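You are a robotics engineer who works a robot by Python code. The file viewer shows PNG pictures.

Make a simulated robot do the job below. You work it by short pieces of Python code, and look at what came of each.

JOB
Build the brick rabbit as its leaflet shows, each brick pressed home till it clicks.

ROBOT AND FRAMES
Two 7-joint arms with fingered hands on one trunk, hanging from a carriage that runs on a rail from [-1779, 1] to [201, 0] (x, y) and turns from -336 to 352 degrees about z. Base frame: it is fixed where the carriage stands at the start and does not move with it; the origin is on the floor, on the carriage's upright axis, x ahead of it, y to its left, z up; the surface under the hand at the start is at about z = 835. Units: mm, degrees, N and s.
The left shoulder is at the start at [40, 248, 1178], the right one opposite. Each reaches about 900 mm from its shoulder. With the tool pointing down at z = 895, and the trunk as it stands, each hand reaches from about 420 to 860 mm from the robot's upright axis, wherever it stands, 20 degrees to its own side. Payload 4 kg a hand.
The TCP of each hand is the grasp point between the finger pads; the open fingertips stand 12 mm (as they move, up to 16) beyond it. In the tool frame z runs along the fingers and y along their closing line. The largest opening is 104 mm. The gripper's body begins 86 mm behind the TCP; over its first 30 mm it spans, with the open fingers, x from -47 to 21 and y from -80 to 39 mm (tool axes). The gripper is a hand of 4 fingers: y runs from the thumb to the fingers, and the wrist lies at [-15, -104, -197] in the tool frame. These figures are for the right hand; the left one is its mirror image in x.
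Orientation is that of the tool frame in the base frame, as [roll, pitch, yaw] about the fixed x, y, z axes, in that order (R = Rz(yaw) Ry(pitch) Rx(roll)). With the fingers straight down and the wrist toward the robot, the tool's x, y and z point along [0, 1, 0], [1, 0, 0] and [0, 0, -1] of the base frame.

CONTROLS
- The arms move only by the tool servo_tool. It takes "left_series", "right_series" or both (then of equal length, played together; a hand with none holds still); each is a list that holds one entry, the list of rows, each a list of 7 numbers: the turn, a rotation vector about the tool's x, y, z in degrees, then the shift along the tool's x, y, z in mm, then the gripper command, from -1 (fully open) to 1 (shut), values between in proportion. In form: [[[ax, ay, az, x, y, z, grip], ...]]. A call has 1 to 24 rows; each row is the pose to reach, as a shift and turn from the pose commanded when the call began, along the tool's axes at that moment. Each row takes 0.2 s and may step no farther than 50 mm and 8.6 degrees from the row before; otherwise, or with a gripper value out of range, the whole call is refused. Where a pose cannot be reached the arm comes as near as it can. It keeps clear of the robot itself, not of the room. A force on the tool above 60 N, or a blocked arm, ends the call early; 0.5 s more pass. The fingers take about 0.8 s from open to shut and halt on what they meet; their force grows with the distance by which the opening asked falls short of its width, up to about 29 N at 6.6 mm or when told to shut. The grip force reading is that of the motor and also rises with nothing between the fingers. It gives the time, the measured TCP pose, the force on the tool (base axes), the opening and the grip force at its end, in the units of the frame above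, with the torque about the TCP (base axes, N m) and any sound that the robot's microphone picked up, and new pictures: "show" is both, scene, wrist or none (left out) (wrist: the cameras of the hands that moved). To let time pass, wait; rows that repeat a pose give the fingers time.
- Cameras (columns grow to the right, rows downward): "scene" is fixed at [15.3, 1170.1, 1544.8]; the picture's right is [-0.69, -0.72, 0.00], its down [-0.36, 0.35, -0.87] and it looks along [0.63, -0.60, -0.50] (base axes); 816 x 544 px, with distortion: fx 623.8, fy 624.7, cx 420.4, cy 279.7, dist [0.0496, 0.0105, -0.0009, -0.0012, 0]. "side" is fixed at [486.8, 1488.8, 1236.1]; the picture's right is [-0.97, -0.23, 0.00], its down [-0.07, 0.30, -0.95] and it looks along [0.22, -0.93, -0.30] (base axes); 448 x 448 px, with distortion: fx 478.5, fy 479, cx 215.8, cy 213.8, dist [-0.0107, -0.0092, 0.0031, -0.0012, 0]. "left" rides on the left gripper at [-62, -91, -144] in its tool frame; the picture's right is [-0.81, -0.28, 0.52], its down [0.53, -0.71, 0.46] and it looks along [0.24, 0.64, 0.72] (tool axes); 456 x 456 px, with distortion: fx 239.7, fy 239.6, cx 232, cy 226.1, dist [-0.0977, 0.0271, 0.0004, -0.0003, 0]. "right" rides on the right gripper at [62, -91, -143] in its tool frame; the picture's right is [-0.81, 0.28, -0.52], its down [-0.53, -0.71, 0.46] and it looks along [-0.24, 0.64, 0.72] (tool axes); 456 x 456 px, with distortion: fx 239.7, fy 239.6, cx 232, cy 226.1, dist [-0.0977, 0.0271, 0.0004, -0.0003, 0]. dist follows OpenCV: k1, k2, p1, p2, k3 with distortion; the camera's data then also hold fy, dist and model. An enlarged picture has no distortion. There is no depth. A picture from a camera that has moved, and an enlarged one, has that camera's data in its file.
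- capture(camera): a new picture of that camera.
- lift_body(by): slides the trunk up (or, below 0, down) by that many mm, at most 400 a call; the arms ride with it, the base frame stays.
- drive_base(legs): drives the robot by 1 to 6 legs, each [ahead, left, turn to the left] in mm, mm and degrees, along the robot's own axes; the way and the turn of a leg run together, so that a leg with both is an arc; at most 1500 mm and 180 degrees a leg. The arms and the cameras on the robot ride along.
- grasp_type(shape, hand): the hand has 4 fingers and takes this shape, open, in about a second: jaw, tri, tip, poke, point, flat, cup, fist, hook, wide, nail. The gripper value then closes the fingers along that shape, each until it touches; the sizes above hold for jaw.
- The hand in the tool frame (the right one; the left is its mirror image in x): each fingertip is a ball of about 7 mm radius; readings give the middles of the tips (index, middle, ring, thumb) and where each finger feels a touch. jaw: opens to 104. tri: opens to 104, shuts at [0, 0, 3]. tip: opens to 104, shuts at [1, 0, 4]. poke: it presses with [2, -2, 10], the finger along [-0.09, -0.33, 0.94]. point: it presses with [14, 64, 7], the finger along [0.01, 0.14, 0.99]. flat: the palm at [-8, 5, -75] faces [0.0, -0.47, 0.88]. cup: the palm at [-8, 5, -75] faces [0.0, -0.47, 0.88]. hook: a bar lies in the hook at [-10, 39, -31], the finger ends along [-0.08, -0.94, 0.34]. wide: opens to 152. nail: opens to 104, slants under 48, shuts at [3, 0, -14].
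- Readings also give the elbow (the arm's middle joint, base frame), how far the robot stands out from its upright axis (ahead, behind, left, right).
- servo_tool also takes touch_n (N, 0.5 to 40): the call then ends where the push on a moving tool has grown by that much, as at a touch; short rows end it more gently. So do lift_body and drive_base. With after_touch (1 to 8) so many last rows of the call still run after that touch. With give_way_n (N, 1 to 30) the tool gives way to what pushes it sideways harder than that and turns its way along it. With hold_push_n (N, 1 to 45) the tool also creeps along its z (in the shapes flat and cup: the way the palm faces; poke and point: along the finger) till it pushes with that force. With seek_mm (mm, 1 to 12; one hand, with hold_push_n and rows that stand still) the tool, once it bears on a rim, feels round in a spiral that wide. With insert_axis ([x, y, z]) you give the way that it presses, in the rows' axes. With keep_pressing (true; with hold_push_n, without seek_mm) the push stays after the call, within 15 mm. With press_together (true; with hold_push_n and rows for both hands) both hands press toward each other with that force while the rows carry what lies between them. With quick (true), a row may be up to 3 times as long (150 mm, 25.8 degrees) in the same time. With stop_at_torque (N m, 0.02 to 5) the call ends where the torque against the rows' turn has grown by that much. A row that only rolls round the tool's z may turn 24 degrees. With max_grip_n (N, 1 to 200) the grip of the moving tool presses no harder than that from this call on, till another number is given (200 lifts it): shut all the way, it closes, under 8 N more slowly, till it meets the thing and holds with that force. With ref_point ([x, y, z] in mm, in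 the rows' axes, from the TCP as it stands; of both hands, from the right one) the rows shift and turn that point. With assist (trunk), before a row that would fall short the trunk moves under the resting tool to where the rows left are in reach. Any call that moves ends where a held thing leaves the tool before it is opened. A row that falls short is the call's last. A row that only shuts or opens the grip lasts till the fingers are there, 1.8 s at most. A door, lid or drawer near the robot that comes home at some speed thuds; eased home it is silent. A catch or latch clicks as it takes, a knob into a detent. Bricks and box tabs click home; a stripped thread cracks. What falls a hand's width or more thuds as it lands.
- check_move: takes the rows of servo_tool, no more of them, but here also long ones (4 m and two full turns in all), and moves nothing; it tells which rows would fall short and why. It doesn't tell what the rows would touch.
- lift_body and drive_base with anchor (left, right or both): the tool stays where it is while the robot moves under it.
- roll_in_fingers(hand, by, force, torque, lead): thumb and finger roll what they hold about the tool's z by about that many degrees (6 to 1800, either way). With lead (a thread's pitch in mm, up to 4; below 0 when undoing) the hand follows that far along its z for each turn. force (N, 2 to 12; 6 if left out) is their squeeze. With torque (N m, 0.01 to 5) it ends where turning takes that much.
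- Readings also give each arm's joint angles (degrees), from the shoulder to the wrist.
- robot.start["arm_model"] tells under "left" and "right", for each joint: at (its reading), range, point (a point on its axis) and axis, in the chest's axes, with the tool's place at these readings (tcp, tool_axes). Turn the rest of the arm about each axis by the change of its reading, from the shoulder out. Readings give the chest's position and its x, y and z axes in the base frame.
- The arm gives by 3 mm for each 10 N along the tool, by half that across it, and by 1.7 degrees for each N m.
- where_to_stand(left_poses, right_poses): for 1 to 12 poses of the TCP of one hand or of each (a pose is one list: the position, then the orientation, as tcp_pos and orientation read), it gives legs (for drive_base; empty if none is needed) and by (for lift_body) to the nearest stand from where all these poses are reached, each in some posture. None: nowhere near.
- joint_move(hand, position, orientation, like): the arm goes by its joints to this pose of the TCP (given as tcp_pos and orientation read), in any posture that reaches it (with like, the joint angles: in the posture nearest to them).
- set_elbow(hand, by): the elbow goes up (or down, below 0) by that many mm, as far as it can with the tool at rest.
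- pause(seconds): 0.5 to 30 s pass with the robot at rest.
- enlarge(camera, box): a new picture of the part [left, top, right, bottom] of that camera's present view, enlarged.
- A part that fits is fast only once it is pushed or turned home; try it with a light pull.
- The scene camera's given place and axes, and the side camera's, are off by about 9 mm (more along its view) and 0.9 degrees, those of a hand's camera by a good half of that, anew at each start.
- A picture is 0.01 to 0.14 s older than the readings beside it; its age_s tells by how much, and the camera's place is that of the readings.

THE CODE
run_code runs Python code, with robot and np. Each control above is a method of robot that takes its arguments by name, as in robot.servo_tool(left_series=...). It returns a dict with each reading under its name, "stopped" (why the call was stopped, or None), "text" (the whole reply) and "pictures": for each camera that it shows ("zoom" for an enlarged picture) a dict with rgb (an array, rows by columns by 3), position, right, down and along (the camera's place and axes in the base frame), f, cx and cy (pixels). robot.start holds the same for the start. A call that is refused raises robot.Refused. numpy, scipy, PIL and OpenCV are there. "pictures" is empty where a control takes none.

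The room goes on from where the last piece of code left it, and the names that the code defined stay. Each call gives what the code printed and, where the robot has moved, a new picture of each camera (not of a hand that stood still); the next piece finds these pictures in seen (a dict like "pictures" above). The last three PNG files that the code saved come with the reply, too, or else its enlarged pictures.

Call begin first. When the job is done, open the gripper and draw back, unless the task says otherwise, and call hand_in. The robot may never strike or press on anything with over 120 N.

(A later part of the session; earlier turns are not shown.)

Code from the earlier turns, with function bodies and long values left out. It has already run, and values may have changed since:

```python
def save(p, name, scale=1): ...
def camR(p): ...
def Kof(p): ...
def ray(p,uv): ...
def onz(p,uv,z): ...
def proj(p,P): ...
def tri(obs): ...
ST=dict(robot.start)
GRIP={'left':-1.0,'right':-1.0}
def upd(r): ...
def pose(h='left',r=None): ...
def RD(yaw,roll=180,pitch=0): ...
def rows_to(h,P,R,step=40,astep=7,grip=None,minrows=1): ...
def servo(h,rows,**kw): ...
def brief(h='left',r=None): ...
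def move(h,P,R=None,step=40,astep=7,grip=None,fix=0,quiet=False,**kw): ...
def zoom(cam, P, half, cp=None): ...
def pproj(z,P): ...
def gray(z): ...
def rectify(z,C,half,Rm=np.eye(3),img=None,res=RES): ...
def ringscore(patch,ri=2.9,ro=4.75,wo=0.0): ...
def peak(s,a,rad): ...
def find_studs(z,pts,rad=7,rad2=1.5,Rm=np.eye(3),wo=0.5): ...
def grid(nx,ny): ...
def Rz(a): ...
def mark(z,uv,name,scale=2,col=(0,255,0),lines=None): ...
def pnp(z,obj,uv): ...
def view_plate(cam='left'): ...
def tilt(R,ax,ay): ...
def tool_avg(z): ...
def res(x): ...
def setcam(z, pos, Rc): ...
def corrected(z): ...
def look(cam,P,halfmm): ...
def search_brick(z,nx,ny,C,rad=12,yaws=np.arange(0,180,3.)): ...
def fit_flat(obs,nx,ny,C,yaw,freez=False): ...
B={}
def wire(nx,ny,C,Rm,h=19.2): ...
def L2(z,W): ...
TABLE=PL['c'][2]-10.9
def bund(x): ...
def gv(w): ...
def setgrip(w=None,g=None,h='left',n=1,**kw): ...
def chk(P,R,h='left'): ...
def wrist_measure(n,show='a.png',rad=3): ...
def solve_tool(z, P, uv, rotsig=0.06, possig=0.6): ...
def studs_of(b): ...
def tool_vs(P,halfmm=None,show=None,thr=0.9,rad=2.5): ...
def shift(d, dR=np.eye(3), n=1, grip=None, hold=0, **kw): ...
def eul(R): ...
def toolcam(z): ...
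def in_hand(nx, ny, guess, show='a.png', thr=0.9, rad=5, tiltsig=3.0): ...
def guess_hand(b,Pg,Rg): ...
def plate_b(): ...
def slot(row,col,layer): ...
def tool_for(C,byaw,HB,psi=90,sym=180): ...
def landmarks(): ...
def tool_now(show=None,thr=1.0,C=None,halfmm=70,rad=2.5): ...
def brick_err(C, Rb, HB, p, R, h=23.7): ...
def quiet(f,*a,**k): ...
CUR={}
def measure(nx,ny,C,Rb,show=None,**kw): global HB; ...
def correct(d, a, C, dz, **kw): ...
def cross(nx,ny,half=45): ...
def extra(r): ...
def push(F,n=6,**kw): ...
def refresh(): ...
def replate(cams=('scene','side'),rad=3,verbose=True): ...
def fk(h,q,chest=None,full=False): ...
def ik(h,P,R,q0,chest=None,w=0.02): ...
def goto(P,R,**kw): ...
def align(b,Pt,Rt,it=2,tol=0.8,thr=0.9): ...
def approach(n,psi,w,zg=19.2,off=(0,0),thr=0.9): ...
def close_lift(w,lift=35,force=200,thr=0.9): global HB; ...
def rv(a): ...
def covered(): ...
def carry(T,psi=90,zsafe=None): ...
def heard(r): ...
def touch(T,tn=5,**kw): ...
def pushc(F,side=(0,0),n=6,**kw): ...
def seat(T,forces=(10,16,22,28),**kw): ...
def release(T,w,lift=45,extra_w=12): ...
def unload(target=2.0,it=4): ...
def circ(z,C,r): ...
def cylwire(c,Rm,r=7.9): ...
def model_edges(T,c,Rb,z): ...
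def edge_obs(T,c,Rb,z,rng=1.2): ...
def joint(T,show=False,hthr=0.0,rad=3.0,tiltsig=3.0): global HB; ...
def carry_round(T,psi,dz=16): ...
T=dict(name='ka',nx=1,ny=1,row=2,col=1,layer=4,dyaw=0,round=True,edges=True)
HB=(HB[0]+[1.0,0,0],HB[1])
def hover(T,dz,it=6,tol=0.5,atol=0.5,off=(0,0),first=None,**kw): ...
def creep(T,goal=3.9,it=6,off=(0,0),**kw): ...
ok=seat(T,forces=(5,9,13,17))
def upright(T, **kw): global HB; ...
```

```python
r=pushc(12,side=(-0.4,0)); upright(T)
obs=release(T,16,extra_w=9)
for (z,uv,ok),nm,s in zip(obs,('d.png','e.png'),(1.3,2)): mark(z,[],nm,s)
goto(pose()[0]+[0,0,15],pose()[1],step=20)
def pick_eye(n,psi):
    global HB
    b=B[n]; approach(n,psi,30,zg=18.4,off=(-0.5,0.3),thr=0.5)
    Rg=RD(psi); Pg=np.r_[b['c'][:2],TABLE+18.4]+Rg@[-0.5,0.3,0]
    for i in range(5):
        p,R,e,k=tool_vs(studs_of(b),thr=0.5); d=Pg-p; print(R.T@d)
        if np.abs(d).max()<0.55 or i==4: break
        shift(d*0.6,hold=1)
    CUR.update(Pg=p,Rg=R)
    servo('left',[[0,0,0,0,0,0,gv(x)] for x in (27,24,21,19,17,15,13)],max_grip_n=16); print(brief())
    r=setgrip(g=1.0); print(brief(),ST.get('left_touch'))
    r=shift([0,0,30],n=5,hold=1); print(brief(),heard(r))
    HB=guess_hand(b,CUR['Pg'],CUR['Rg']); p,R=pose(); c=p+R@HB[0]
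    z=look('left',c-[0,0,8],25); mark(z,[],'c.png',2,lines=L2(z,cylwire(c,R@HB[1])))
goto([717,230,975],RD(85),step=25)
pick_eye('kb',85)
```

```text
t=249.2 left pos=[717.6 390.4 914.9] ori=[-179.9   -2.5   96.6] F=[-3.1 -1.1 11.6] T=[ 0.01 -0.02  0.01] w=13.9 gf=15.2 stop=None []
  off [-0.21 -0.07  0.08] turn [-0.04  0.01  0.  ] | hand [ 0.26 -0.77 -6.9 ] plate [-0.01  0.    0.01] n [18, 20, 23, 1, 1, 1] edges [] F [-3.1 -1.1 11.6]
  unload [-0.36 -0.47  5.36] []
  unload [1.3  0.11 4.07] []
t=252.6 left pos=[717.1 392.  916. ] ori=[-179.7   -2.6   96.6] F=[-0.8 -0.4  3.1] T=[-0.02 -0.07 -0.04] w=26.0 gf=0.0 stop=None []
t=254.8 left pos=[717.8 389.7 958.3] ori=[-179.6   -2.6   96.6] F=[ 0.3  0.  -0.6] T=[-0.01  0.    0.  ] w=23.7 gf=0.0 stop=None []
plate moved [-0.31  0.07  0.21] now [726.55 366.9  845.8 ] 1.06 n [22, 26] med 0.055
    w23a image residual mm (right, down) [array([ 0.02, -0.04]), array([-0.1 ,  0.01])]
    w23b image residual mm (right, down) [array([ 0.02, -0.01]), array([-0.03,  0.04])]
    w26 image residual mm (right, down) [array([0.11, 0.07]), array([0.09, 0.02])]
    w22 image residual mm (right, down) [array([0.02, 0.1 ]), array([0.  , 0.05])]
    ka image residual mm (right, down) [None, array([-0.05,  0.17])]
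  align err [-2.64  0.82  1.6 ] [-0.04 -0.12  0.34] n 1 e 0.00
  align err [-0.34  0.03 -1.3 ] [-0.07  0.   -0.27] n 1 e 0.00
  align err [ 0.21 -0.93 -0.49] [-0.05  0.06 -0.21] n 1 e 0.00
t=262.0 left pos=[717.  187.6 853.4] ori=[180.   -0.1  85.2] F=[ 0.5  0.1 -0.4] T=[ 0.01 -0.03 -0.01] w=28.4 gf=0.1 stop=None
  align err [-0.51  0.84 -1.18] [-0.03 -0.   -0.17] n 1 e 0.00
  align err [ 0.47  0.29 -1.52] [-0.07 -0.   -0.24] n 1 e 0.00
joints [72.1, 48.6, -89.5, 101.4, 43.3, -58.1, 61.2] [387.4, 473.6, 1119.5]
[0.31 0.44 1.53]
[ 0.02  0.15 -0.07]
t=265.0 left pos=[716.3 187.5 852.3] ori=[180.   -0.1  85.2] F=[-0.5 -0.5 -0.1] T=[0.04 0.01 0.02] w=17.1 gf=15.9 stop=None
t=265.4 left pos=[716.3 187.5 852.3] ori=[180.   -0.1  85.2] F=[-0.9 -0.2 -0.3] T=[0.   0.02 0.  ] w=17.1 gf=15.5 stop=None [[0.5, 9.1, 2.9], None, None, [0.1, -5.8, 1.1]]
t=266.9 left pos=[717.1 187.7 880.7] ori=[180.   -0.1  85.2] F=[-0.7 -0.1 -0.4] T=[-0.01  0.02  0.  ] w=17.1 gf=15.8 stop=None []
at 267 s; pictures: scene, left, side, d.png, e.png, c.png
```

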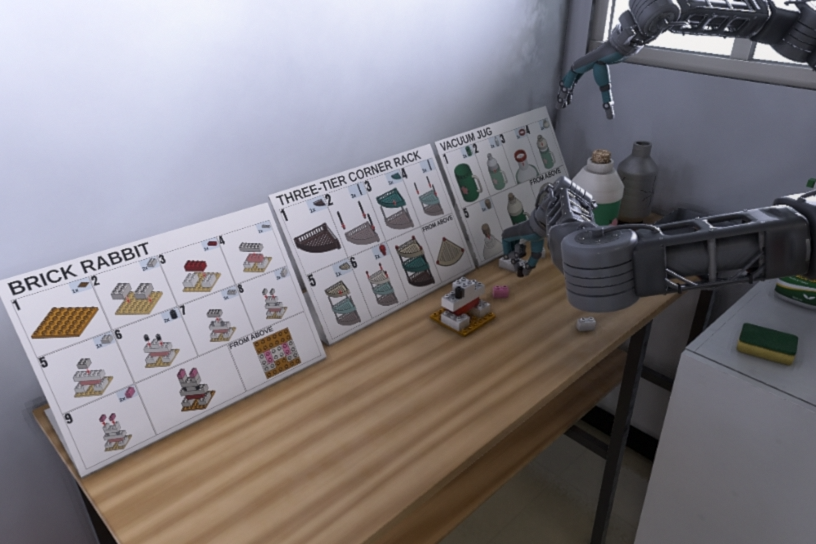

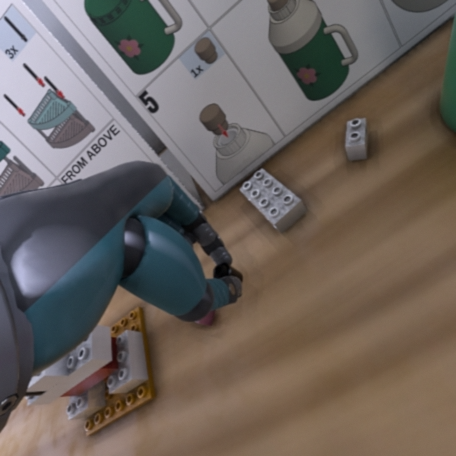

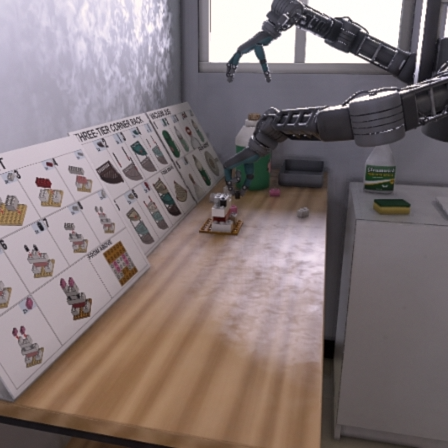

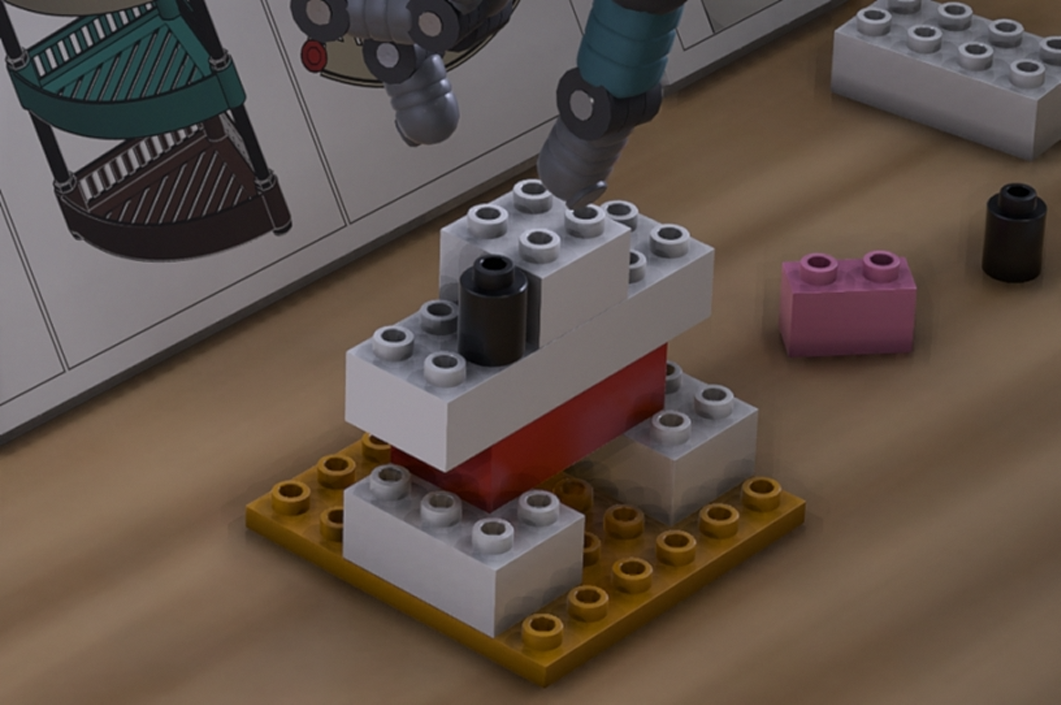

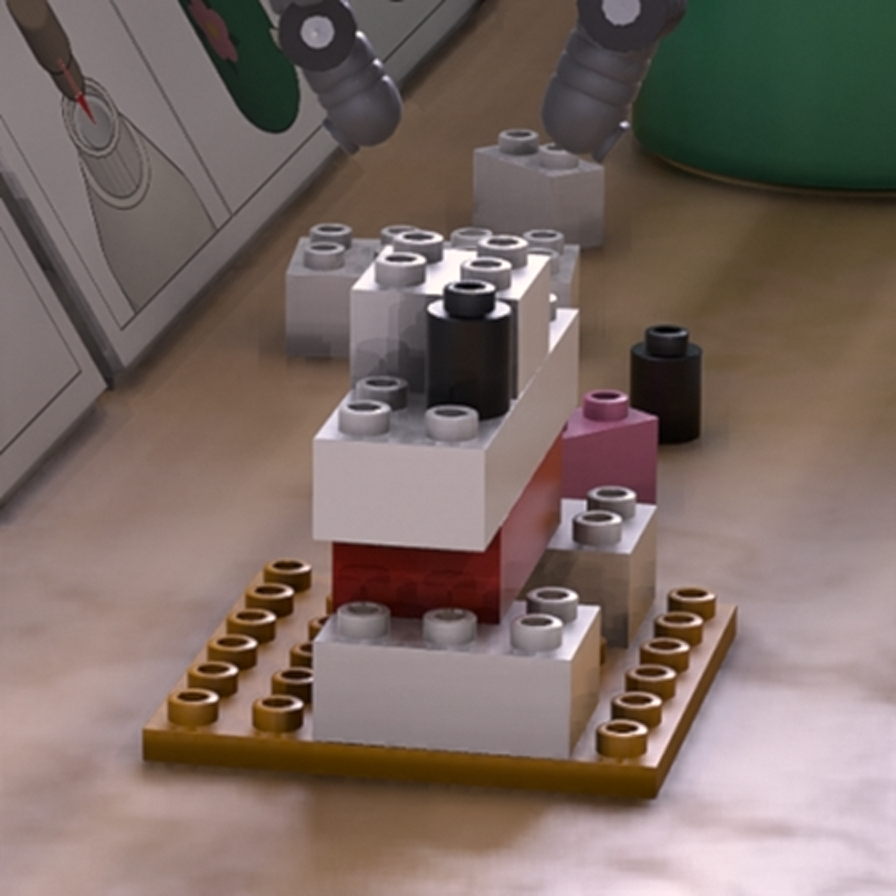

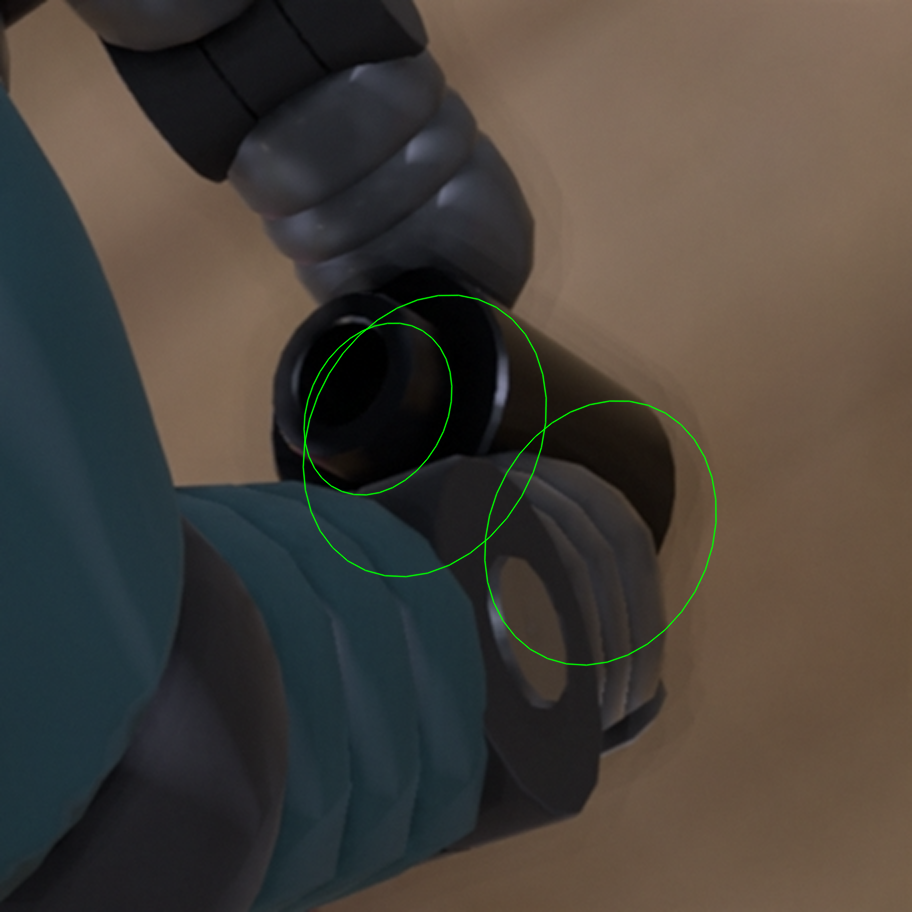

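```python
HB=(HB[0]+[0.5,2.0,-0.8],HB[1])
T=dict(name='kb',nx=1,ny=1,row=2,col=4,layer=4,dyaw=0,round=True,edges=True)
carry_round(T,86,dz=32); shift([0,0,0],hold=1); joint(T); d,a=joint(T,show=2)
```

```text
t=271.3 left pos=[717.9 340.9 950.1] ori=[179.9   0.1  86.2] F=[-0.1  0.8 -0.3] T=[ 0.01  0.   -0.01] w=17.1 gf=16.1 stop=None [75.8, 67.6, -80.7, 102.7, 62.1, -56.3, 38.0]
  off [ 0.98 -0.54 34.69] turn [ 0.56  1.59 -0.  ] | hand [ 2.02  1.66 -7.07] plate [-0.15  0.12  0.02] n [16, 23, 25, 1, 1, 1] edges ['24/25', '30/30', '48/49'] F [ 0.  -1.1 -0.2]
  off [ 0.93 -0.58 34.63] turn [ 0.22  1.05 -0.  ] | hand [ 2.08  1.33 -7.11] plate [ 0.06 -0.03 -0.01] n [15, 24, 25, 1, 1, 1] edges ['20/20', '31/31', '37/40'] F [ 0.  -1.1 -0.2]
at 272 s; pictures: scene, left, side, c.png, b.png, a.png
```

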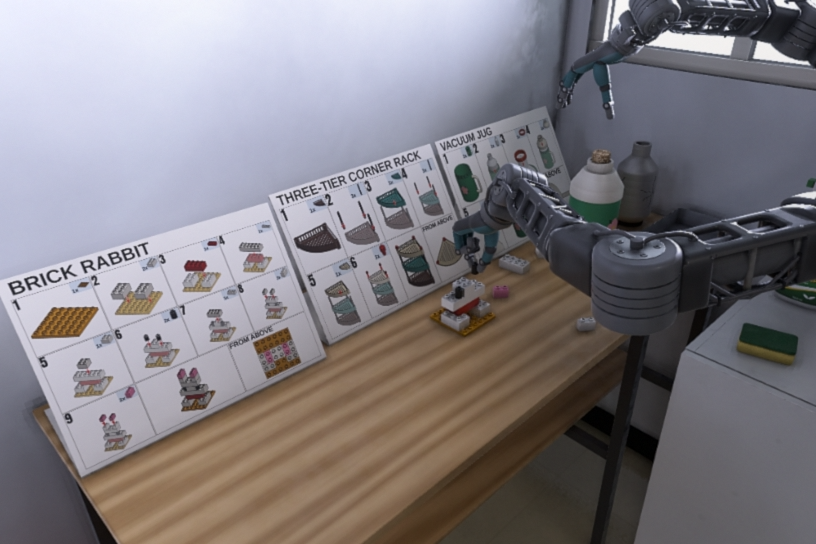

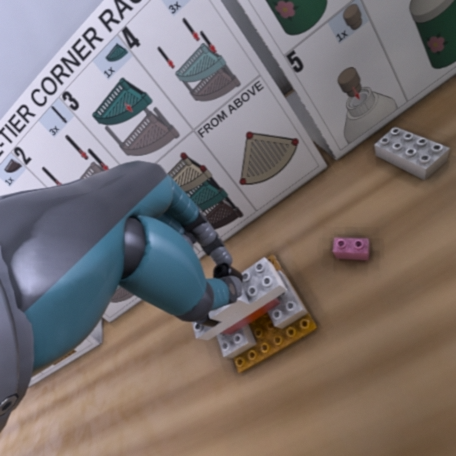

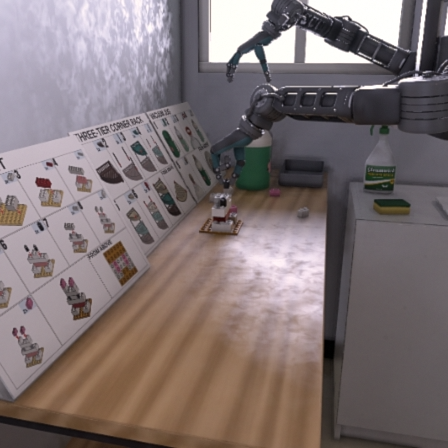

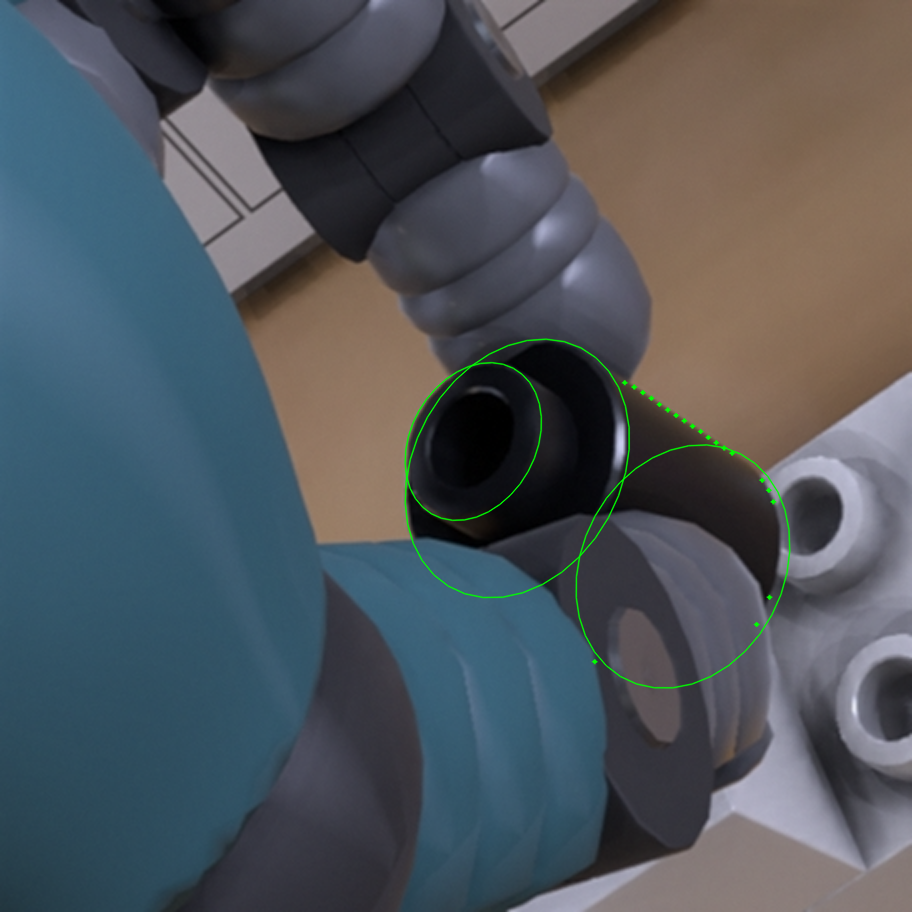

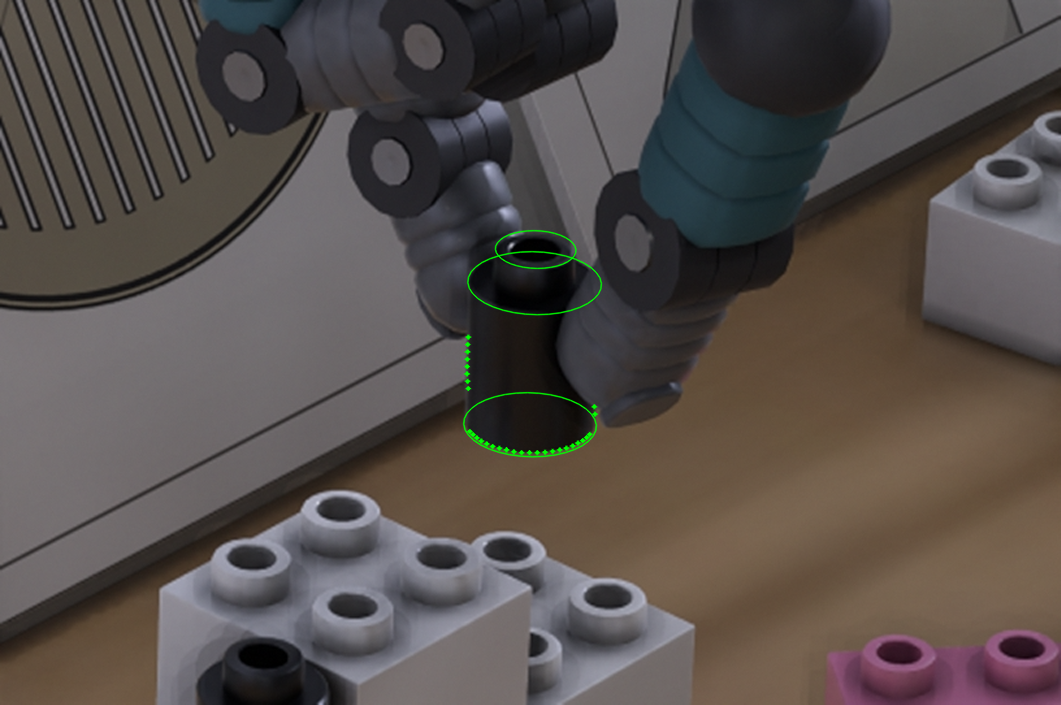

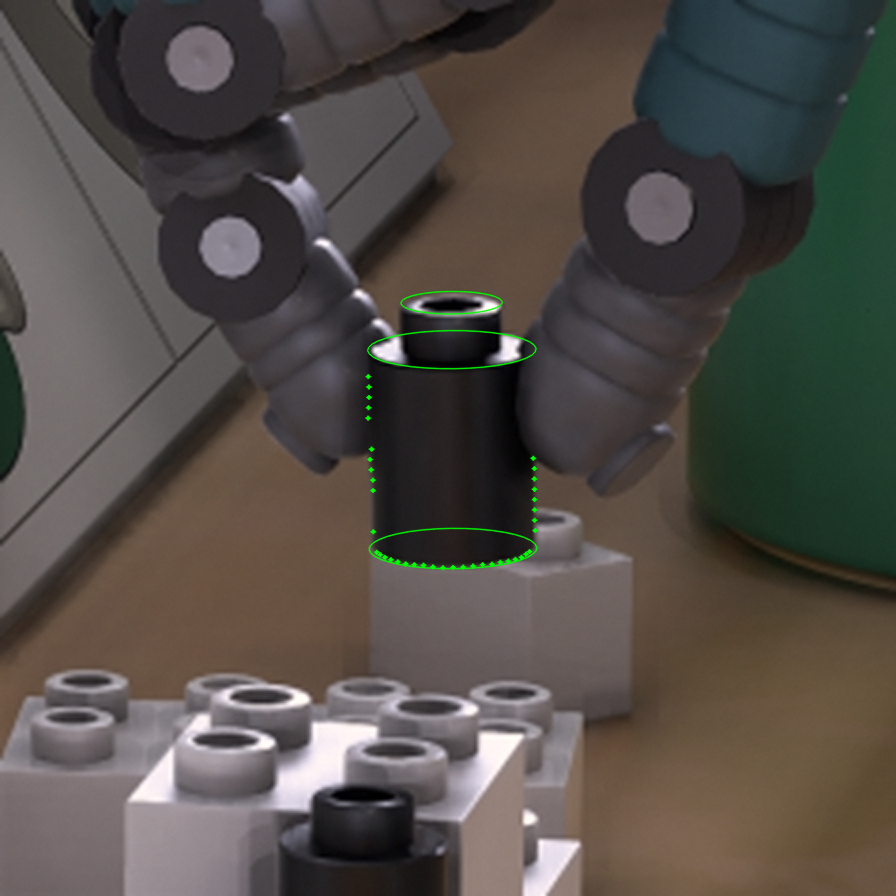

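```python
s_=hover(T,28,tol=0.8,atol=0.8,off=(0,-1.8),first=(d,a),it=4)
T2=dict(T,edges=False)
s_=hover(T2,7.5,tol=0.8,atol=1.2,off=(0,-1.6),first=s_,it=2,tiltsig=0.05)
s_=hover(T2,6.0,tol=0.45,atol=1.2,off=(0,-0.35),first=s_,tiltsig=0.05)
joint(T,show=2,tiltsig=1.0)
```

```text
off [ 0.77 -1.03 28.95] turn [ 0.19  0.25 -0.  ] | hand [ 2.06  1.34 -7.2 ] plate [ 0.04 -0.03 -0.01] n [15, 24, 25, 1, 1, 1] edges ['16/16', '29/29', '47/47'] F [-0.3  0.   0.7]
  off [-0.17 -2.11  9.58] turn [ 0.21  0.2  -0.  ] | hand [ 1.98  1.19 -7.34] plate [-0.08  0.08  0.01] n [15, 22, 27, 1, 1, 1] edges [] F [0.9 0.9 0.2]
  off [-0.21 -2.14  7.83] turn [ 0.34  0.06 -0.  ] | hand [ 1.89  1.05 -7.5 ] plate [ 0.03 -0.03 -0.02] n [15, 22, 27, 1, 1, 0] edges [] F [ 0.6 -0.4  0. ]
  off [0.7  0.26 5.58] turn [ 0.46 -0.02  0.  ] | hand [ 1.96  1.12 -7.39] plate [ 0.05 -0.15  0.02] n [15, 21, 26, 1, 1, 1] edges [] F [-0.8  0.3  0. ]
  off [-0.76  0.26  5.58] turn [ 0.55 -0.14  0.  ] | hand [ 2.06  1.28 -7.11] plate [-0.13  0.32  0.01] n [14, 21, 25, 1, 1, 1] edges [] F [0.2 0.3 0.1]
  off [0.7  0.1  5.32] turn [ 0.73 -0.04  0.  ] | hand [ 1.96  1.12 -7.36] plate [ 0.11 -0.21 -0.02] n [15, 22, 25, 1, 1, 1] edges [] F [-0.1  0.1  0. ]
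  off [ 0.16 -1.06  5.79] turn [ 0.06 -0.14  0.  ] | hand [ 1.89  1.03 -7.48] plate [-0.02  0.01  0.02] n [15, 21, 26, 1, 1, 0] edges [] F [0.  0.4 0. ]
  off [-0.95 -0.05  6.87] turn [ 0.14 -0.21  0.  ] | hand [ 2.04  1.2  -7.24] plate [-0.01  0.11 -0.01] n [14, 21, 26, 1, 1, 0] edges [] F [-0.5 -0.4  0.1]
  off [ 0.16 -0.91  5.62] turn [ 0.39 -0.07  0.  ] | hand [ 1.91  1.14 -7.41] plate [-0.04  0.03 -0.  ] n [15, 21, 25, 1, 1, 1] edges [] F [ 0.4 -0.5 -1.3]
  off [ 0.13 -0.64  6.08] turn [ 1.28 -0.21  0.  ] | hand [ 1.85  0.95 -7.59] plate [0.   0.02 0.01] n [15, 21, 25, 1, 1, 1] edges ['23/25', '10/12', '15/22'] F [ 0.4 -0.5 -1.3]
at 277 s; pictures: scene, left, side, c.png, b.png, a.png
```

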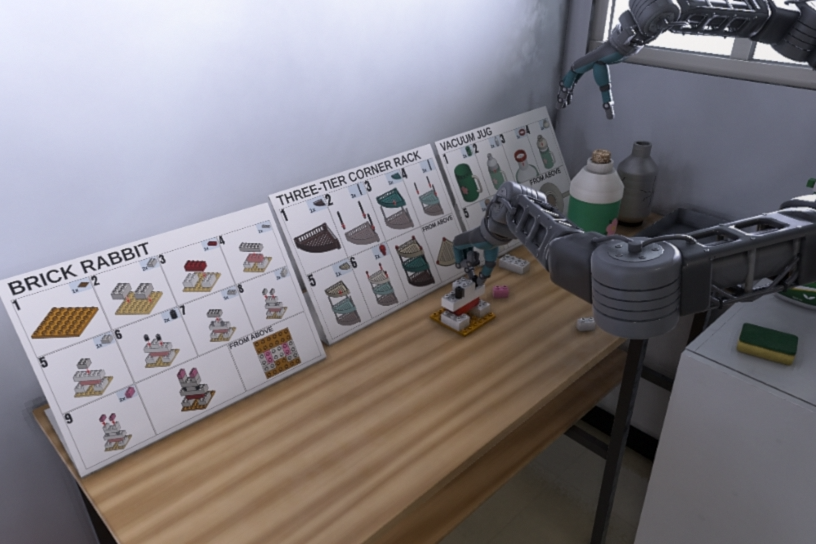

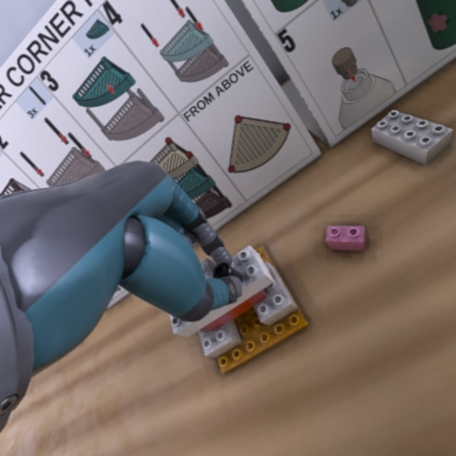

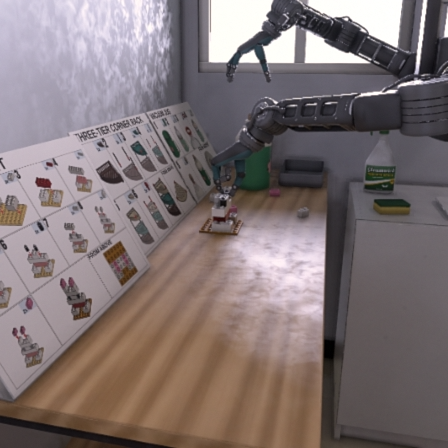

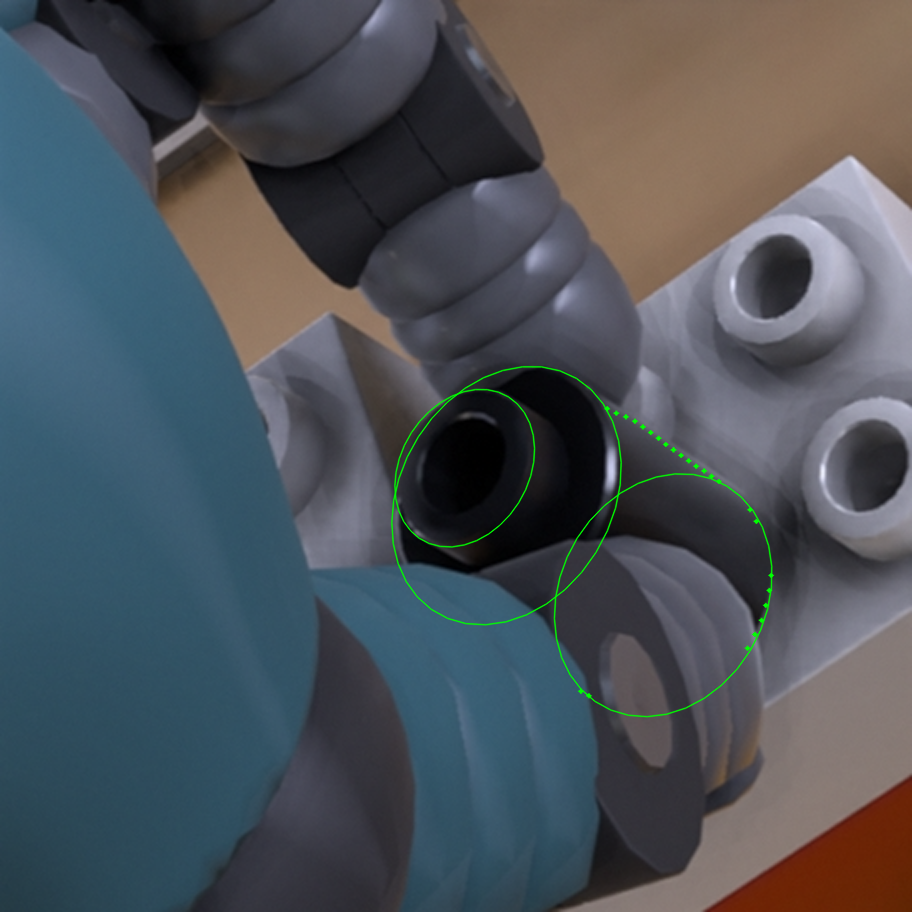

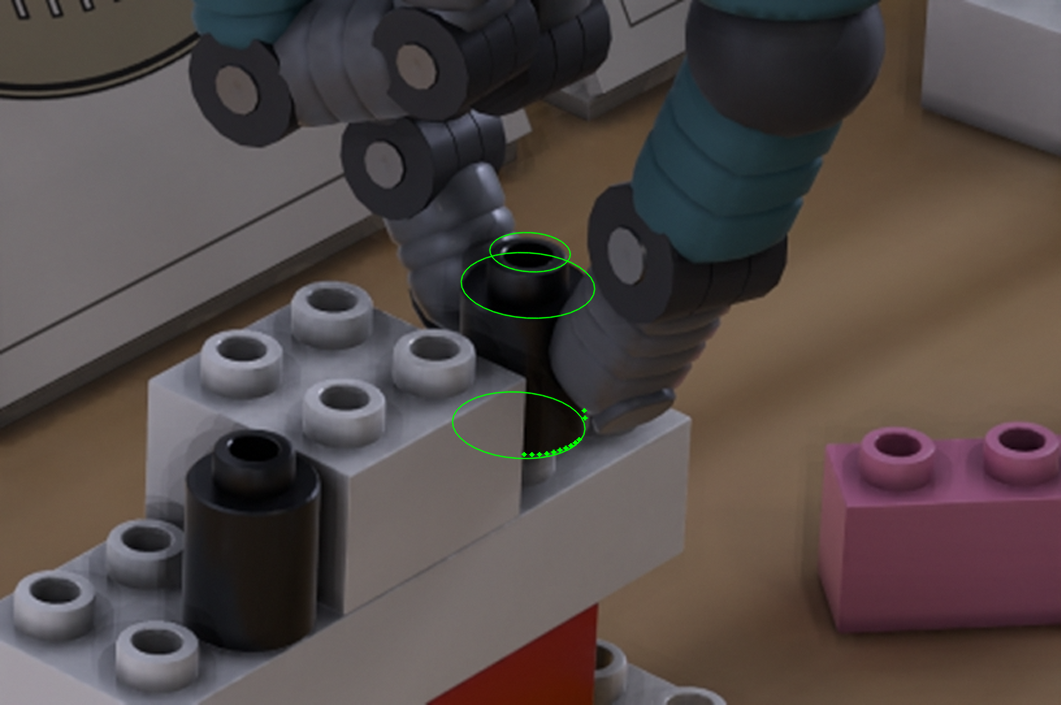

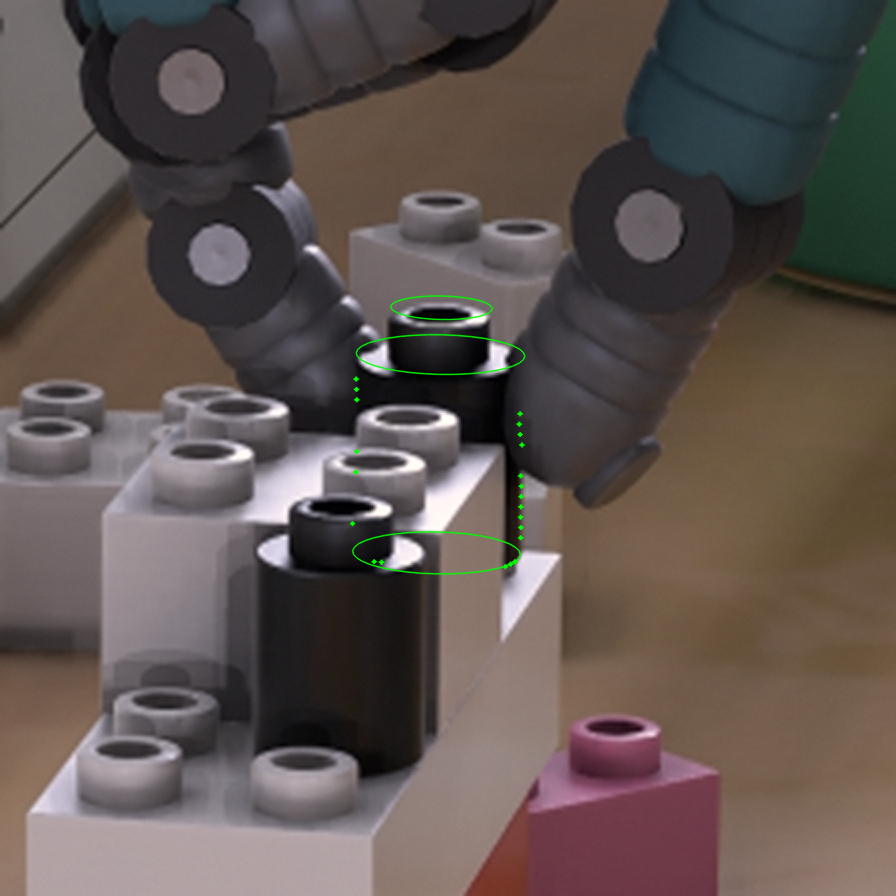

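```python
upright(T)
h=creep(T2,it=8,tiltsig=0.05); d,a=CUR['d'],CUR['a']
if not h and d[2]<3.9 and np.abs(d[:2]).max()<1.0:
    for F in (5,9,13):
        r=pushc(F,side=(-0.3,0) if F>5 else (0,0)); d,a=upright(T)
        if heard(r) or np.abs(d[:2]).max()>1.6: break
upright(T,show=1)
```

```text
off [ 0.06 -1.04  5.65] turn [ 0.   -0.02  0.  ] | hand [ 1.92  1.12 -7.41] plate [-0.02 -0.13  0.01] n [15, 21, 25, 1, 1, 1] edges [] F [ 0.4 -0.5 -1.3]
  off [-0.91  0.33  4.84] turn [ 0.08 -0.1   0.  ] | hand [ 2.19  0.08 -6.42] plate [-0.18  0.43 -0.22] n [14, 21, 27, 1, 1, 1] edges [] F [ 0.9 -0.2  0.2]
  off [ 0.08 -0.94  4.46] turn [ 0.21 -0.08  0.  ] | hand [ 1.6   0.14 -6.3 ] plate [-0.07  0.05 -0.  ] n [15, 22, 28, 1, 1, 1] edges [] F [0.7 1.2 0.4]
  off [ 0.55 -0.18  4.39] turn [ 0.29 -0.16  0.  ] | hand [ 2.24  0.81 -5.96] plate [ 0.09 -0.11 -0.01] n [14, 21, 27, 1, 1, 1] edges [] F [-0.8  0.3  0.4]
  off [ 0.77 -0.29  4.53] turn [ 0.44 -0.11  0.  ] | hand [ 2.12  0.78 -6.41] plate [-0.18  0.31  0.02] n [15, 21, 27, 1, 1, 1] edges [] F [-0.4  0.1 -0.2]
  off [0.86 0.63 4.45] turn [ 0.49 -0.23  0.  ] | hand [ 2.28  1.12 -5.97] plate [ 0.09  0.25 -0.09] n [14, 21, 28, 1, 1, 1] edges [] F [-0.9  0.2 -0.5]
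  off [0.12 0.08 4.43] turn [ 0.69 -0.12  0.  ] | hand [ 2.29  1.07 -6.09] plate [-0.03  0.04  0.  ] n [14, 21, 26, 1, 1, 1] edges [] F [-0.1 -0.7 -0.5]
  off [0.09 0.27 3.69] turn [ 0.75 -0.06  0.  ] | hand [ 2.32  1.19 -6.05] plate [0.04 0.01 0.03] n [14, 21, 27, 1, 1, 1] edges [] F [0.4 0.5 0.9]
t=284.9 left pos=[718.5 342.3 915.8] ori=[179.1   0.7  86.2] F=[-1.8  0.   3.8] T=[0.02 0.01 0.  ] w=13.4 gf=15.6 stop=None []
  off [ 0.88 -0.59  1.54] turn [-0.05 -0.03  0.  ] | hand [ 2.37  1.74 -7.51] plate [-0.06  0.04  0.01] n [15, 22, 25, 1, 1, 0] edges [] F [-1.8  0.   3.8]
t=286.4 left pos=[718.9 340.8 914.1] ori=[178.8   0.7  86.1] F=[-1.7  0.8  8.5] T=[-0.01 -0.01 -0.04] w=13.4 gf=15.9 stop=None ['heard: click']
  off [-0.14 -0.18  0.11] turn [-0.01  0.01  0.  ] | hand [ 2.27  0.46 -7.88] plate [ 0.45 -0.14  0.03] n [15, 21, 25, 1, 1, 1] edges [] F [-1.7  0.8  8.5]
  off [-0.16 -0.16  0.15] turn [-0.01  0.01  0.  ] | hand [ 2.26  0.44 -7.94] plate [-0.07  0.13  0.01] n [15, 22, 27, 1, 1, 1] edges [] F [-1.7  0.8  8.5]
at 286 s; pictures: scene, left, side, c.png, b.png, a.png
```

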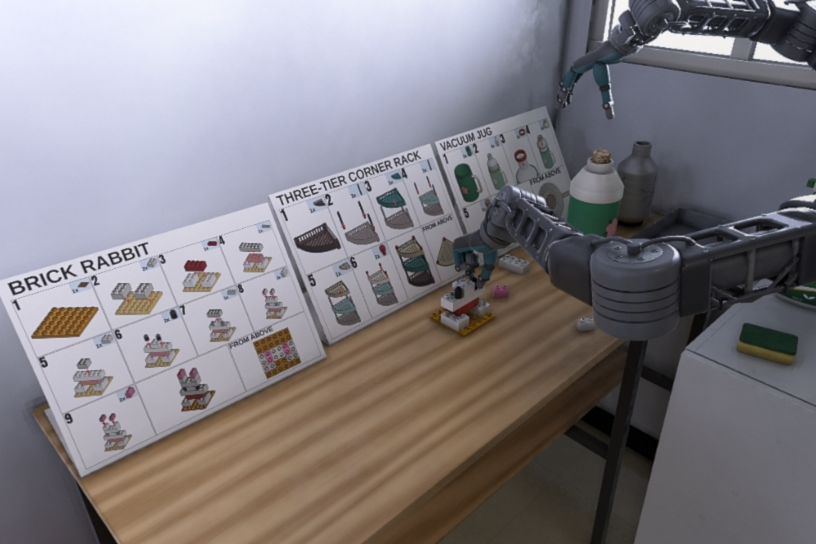

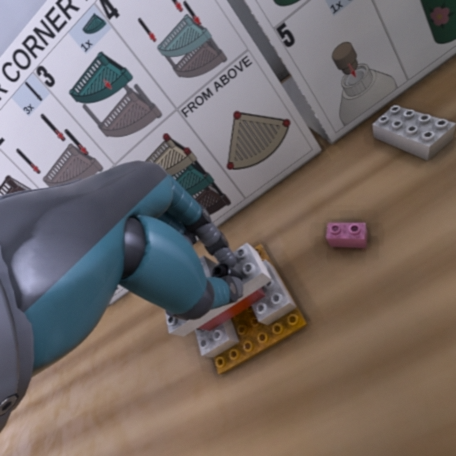

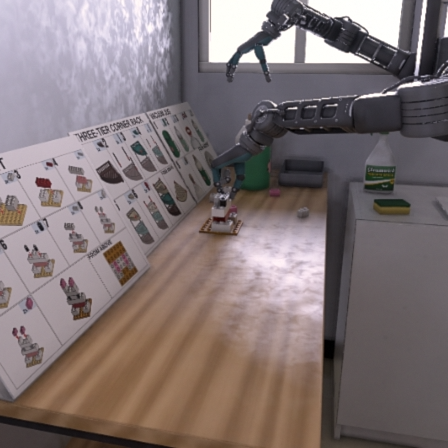

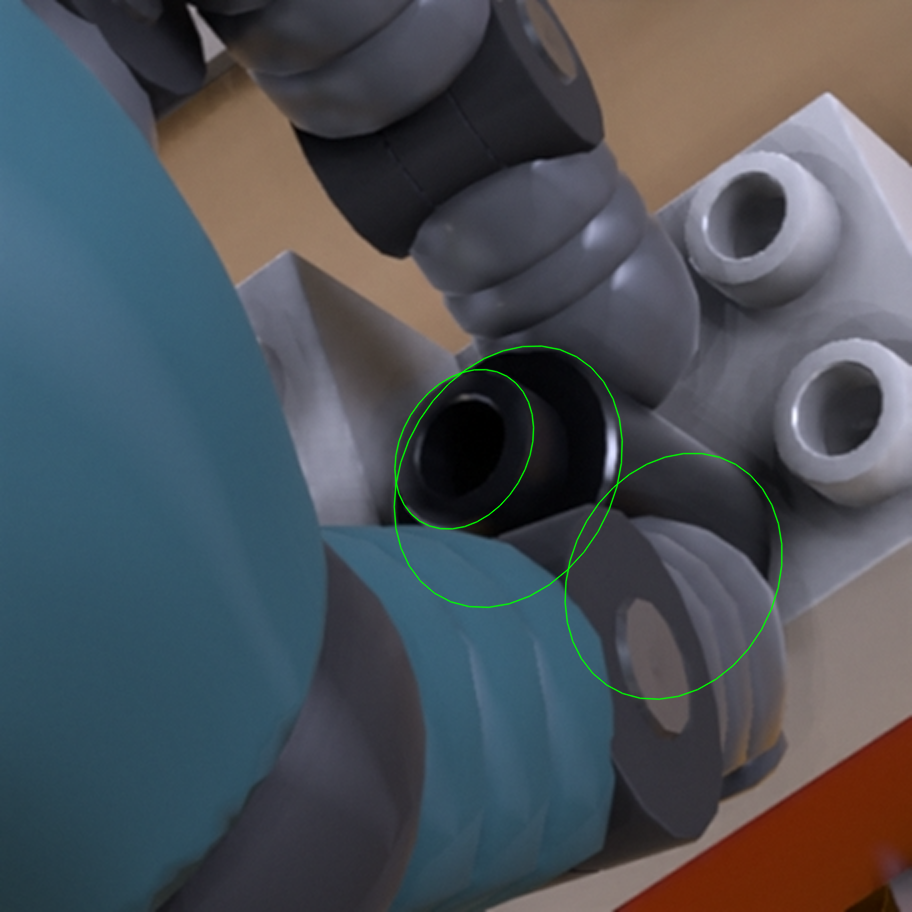

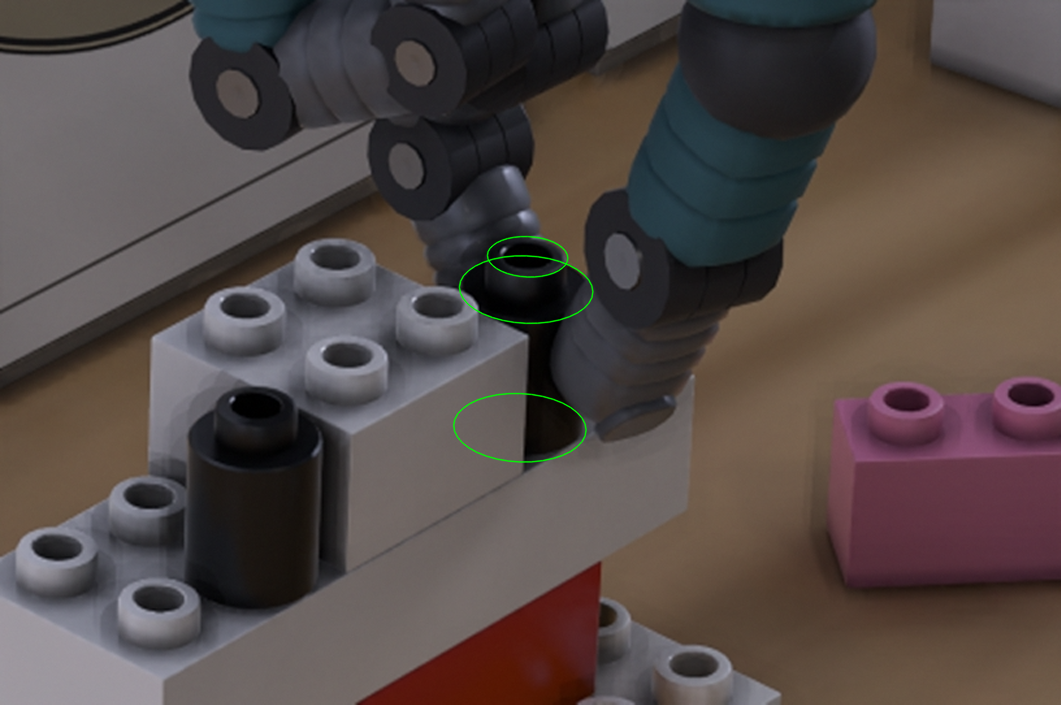

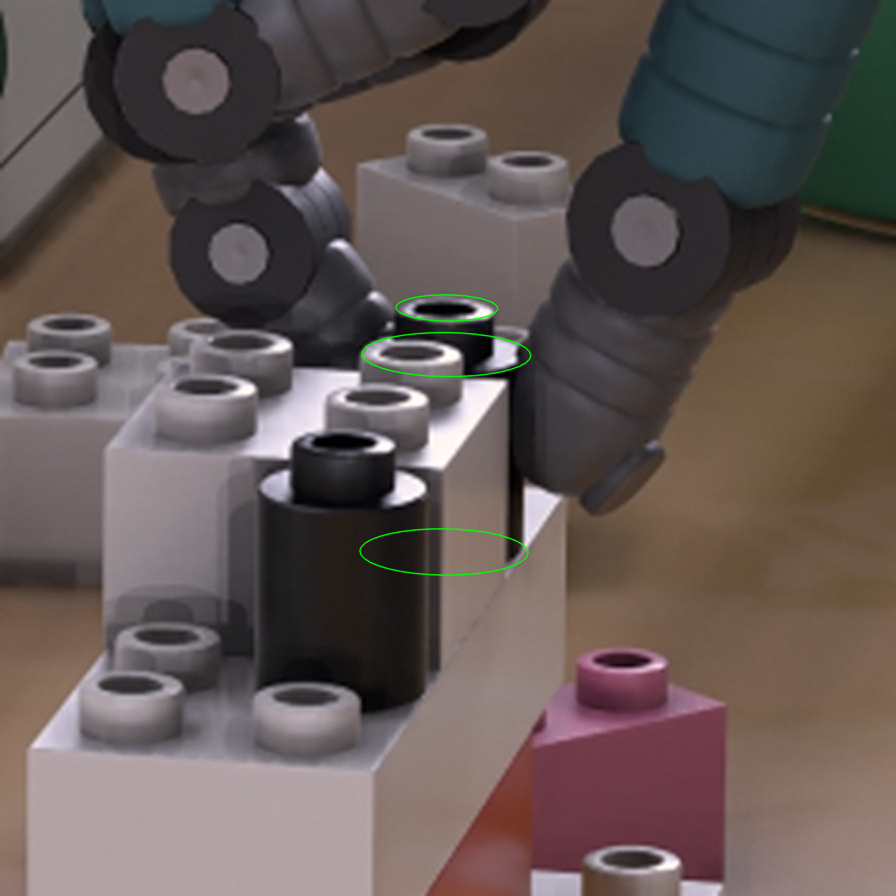

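```python
obs=release(T,16,extra_w=9)
for (z,uv,ok),nm,s in zip(obs,('d.png','e.png'),(1.3,2)): mark(z,[],nm,s)
goto([700,290,990],RD(70),step=20)
r=upd(robot.grasp_type(shape='tri',hand='left')); GRIP['left']=-1.0
setgrip(48,max_grip_n=200); print(brief())
goto([750,180,960],RD(20),step=20,astep=6); print(ST['left_joint angles'],ST['left_elbow'])
approach('w24',B['w24']['yaw'],48)
close_lift(32)
```

```text
unload [-1.08  0.58  7.92] []
  unload [-0.01 -0.16  0.01] []
t=291.3 left pos=[715.7 340.9 913.6] ori=[179.1   0.7  86.3] F=[ 1.2  1.3 -1. ] T=[0.02 0.01 0.01] w=24.1 gf=0.2 stop=None []
t=293.5 left pos=[716.2 340.7 958.2] ori=[179.1   0.7  86.3] F=[0.6 0.2 0.2] T=[0.06 0.   0.01] w=24.2 gf=0.1 stop=None []
plate moved [-1.49 -0.4  -2.14] now [724.99 367.59 845.8 ] -1.27 n [1, 2] med 0.060
t=297.1 left pos=[699.1 289.2 991.6] ori=[-179.9   -0.1   69.7] F=[-0.8  0.5 -0.5] T=[-0.01  0.02 -0.01] w=48.1 gf=0.0 stop=None
[78.3, 42.8, -77.7, 76.3, 104.8, -63.5, -42.9] [413.8, 446.3, 1148.0]
  align err [-0.64 -0.8  -0.95] [-0.18  0.03  0.31] n 7 e 0.18
  align err [-0.86 -1.62 -0.15] [-0.19  0.08  0.3 ] n 7 e 0.17
  align err [ 0.11  0.23 -0.49] [ 0.27 -0.13 -0.53] n 7 e 0.17
t=304.1 left pos=[782.1 128.3 854.7] ori=[179.8   0.2   8.1] F=[ 0.  -0.6  0.4] T=[ 0.02 -0.05  0.01] w=48.1 gf=0.1 stop=None
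  align err [-0.28  0.9   0.06] [ 0.32 -0.11 -0.4 ] n 6 e 0.17
joints [71.4, 24.4, -77.3, 50.4, 108.2, -64.8, -66.7] [457.9, 354.8, 1101.4]
t=306.5 left pos=[781.1 128.2 854.5] ori=[179.7   0.1   8.1] F=[-0.7  0.6  0.3] T=[0.   0.   0.02] w=25.9 gf=29.2 stop=None [[-9.3, 17.3, 3.9], [9.2, 18.1, 3.3], None, [-0.2, -12.9, 1.9]]
t=307.9 left pos=[784.  128.1 888.9] ori=[179.7   0.    8.1] F=[-0.1 -0.5  0.1] T=[-0.03  0.01  0.05] w=25.2 gf=29.3 stop=None []
in hand c [-0.18  2.38 -4.05] turn [ 0.69  0.75 -0.33] sd [0.09 0.15 0.22 0.21 0.17 0.08] n 5 rms 0.17
at 308 s; pictures: scene, left, side, d.png, e.png, a.png
```

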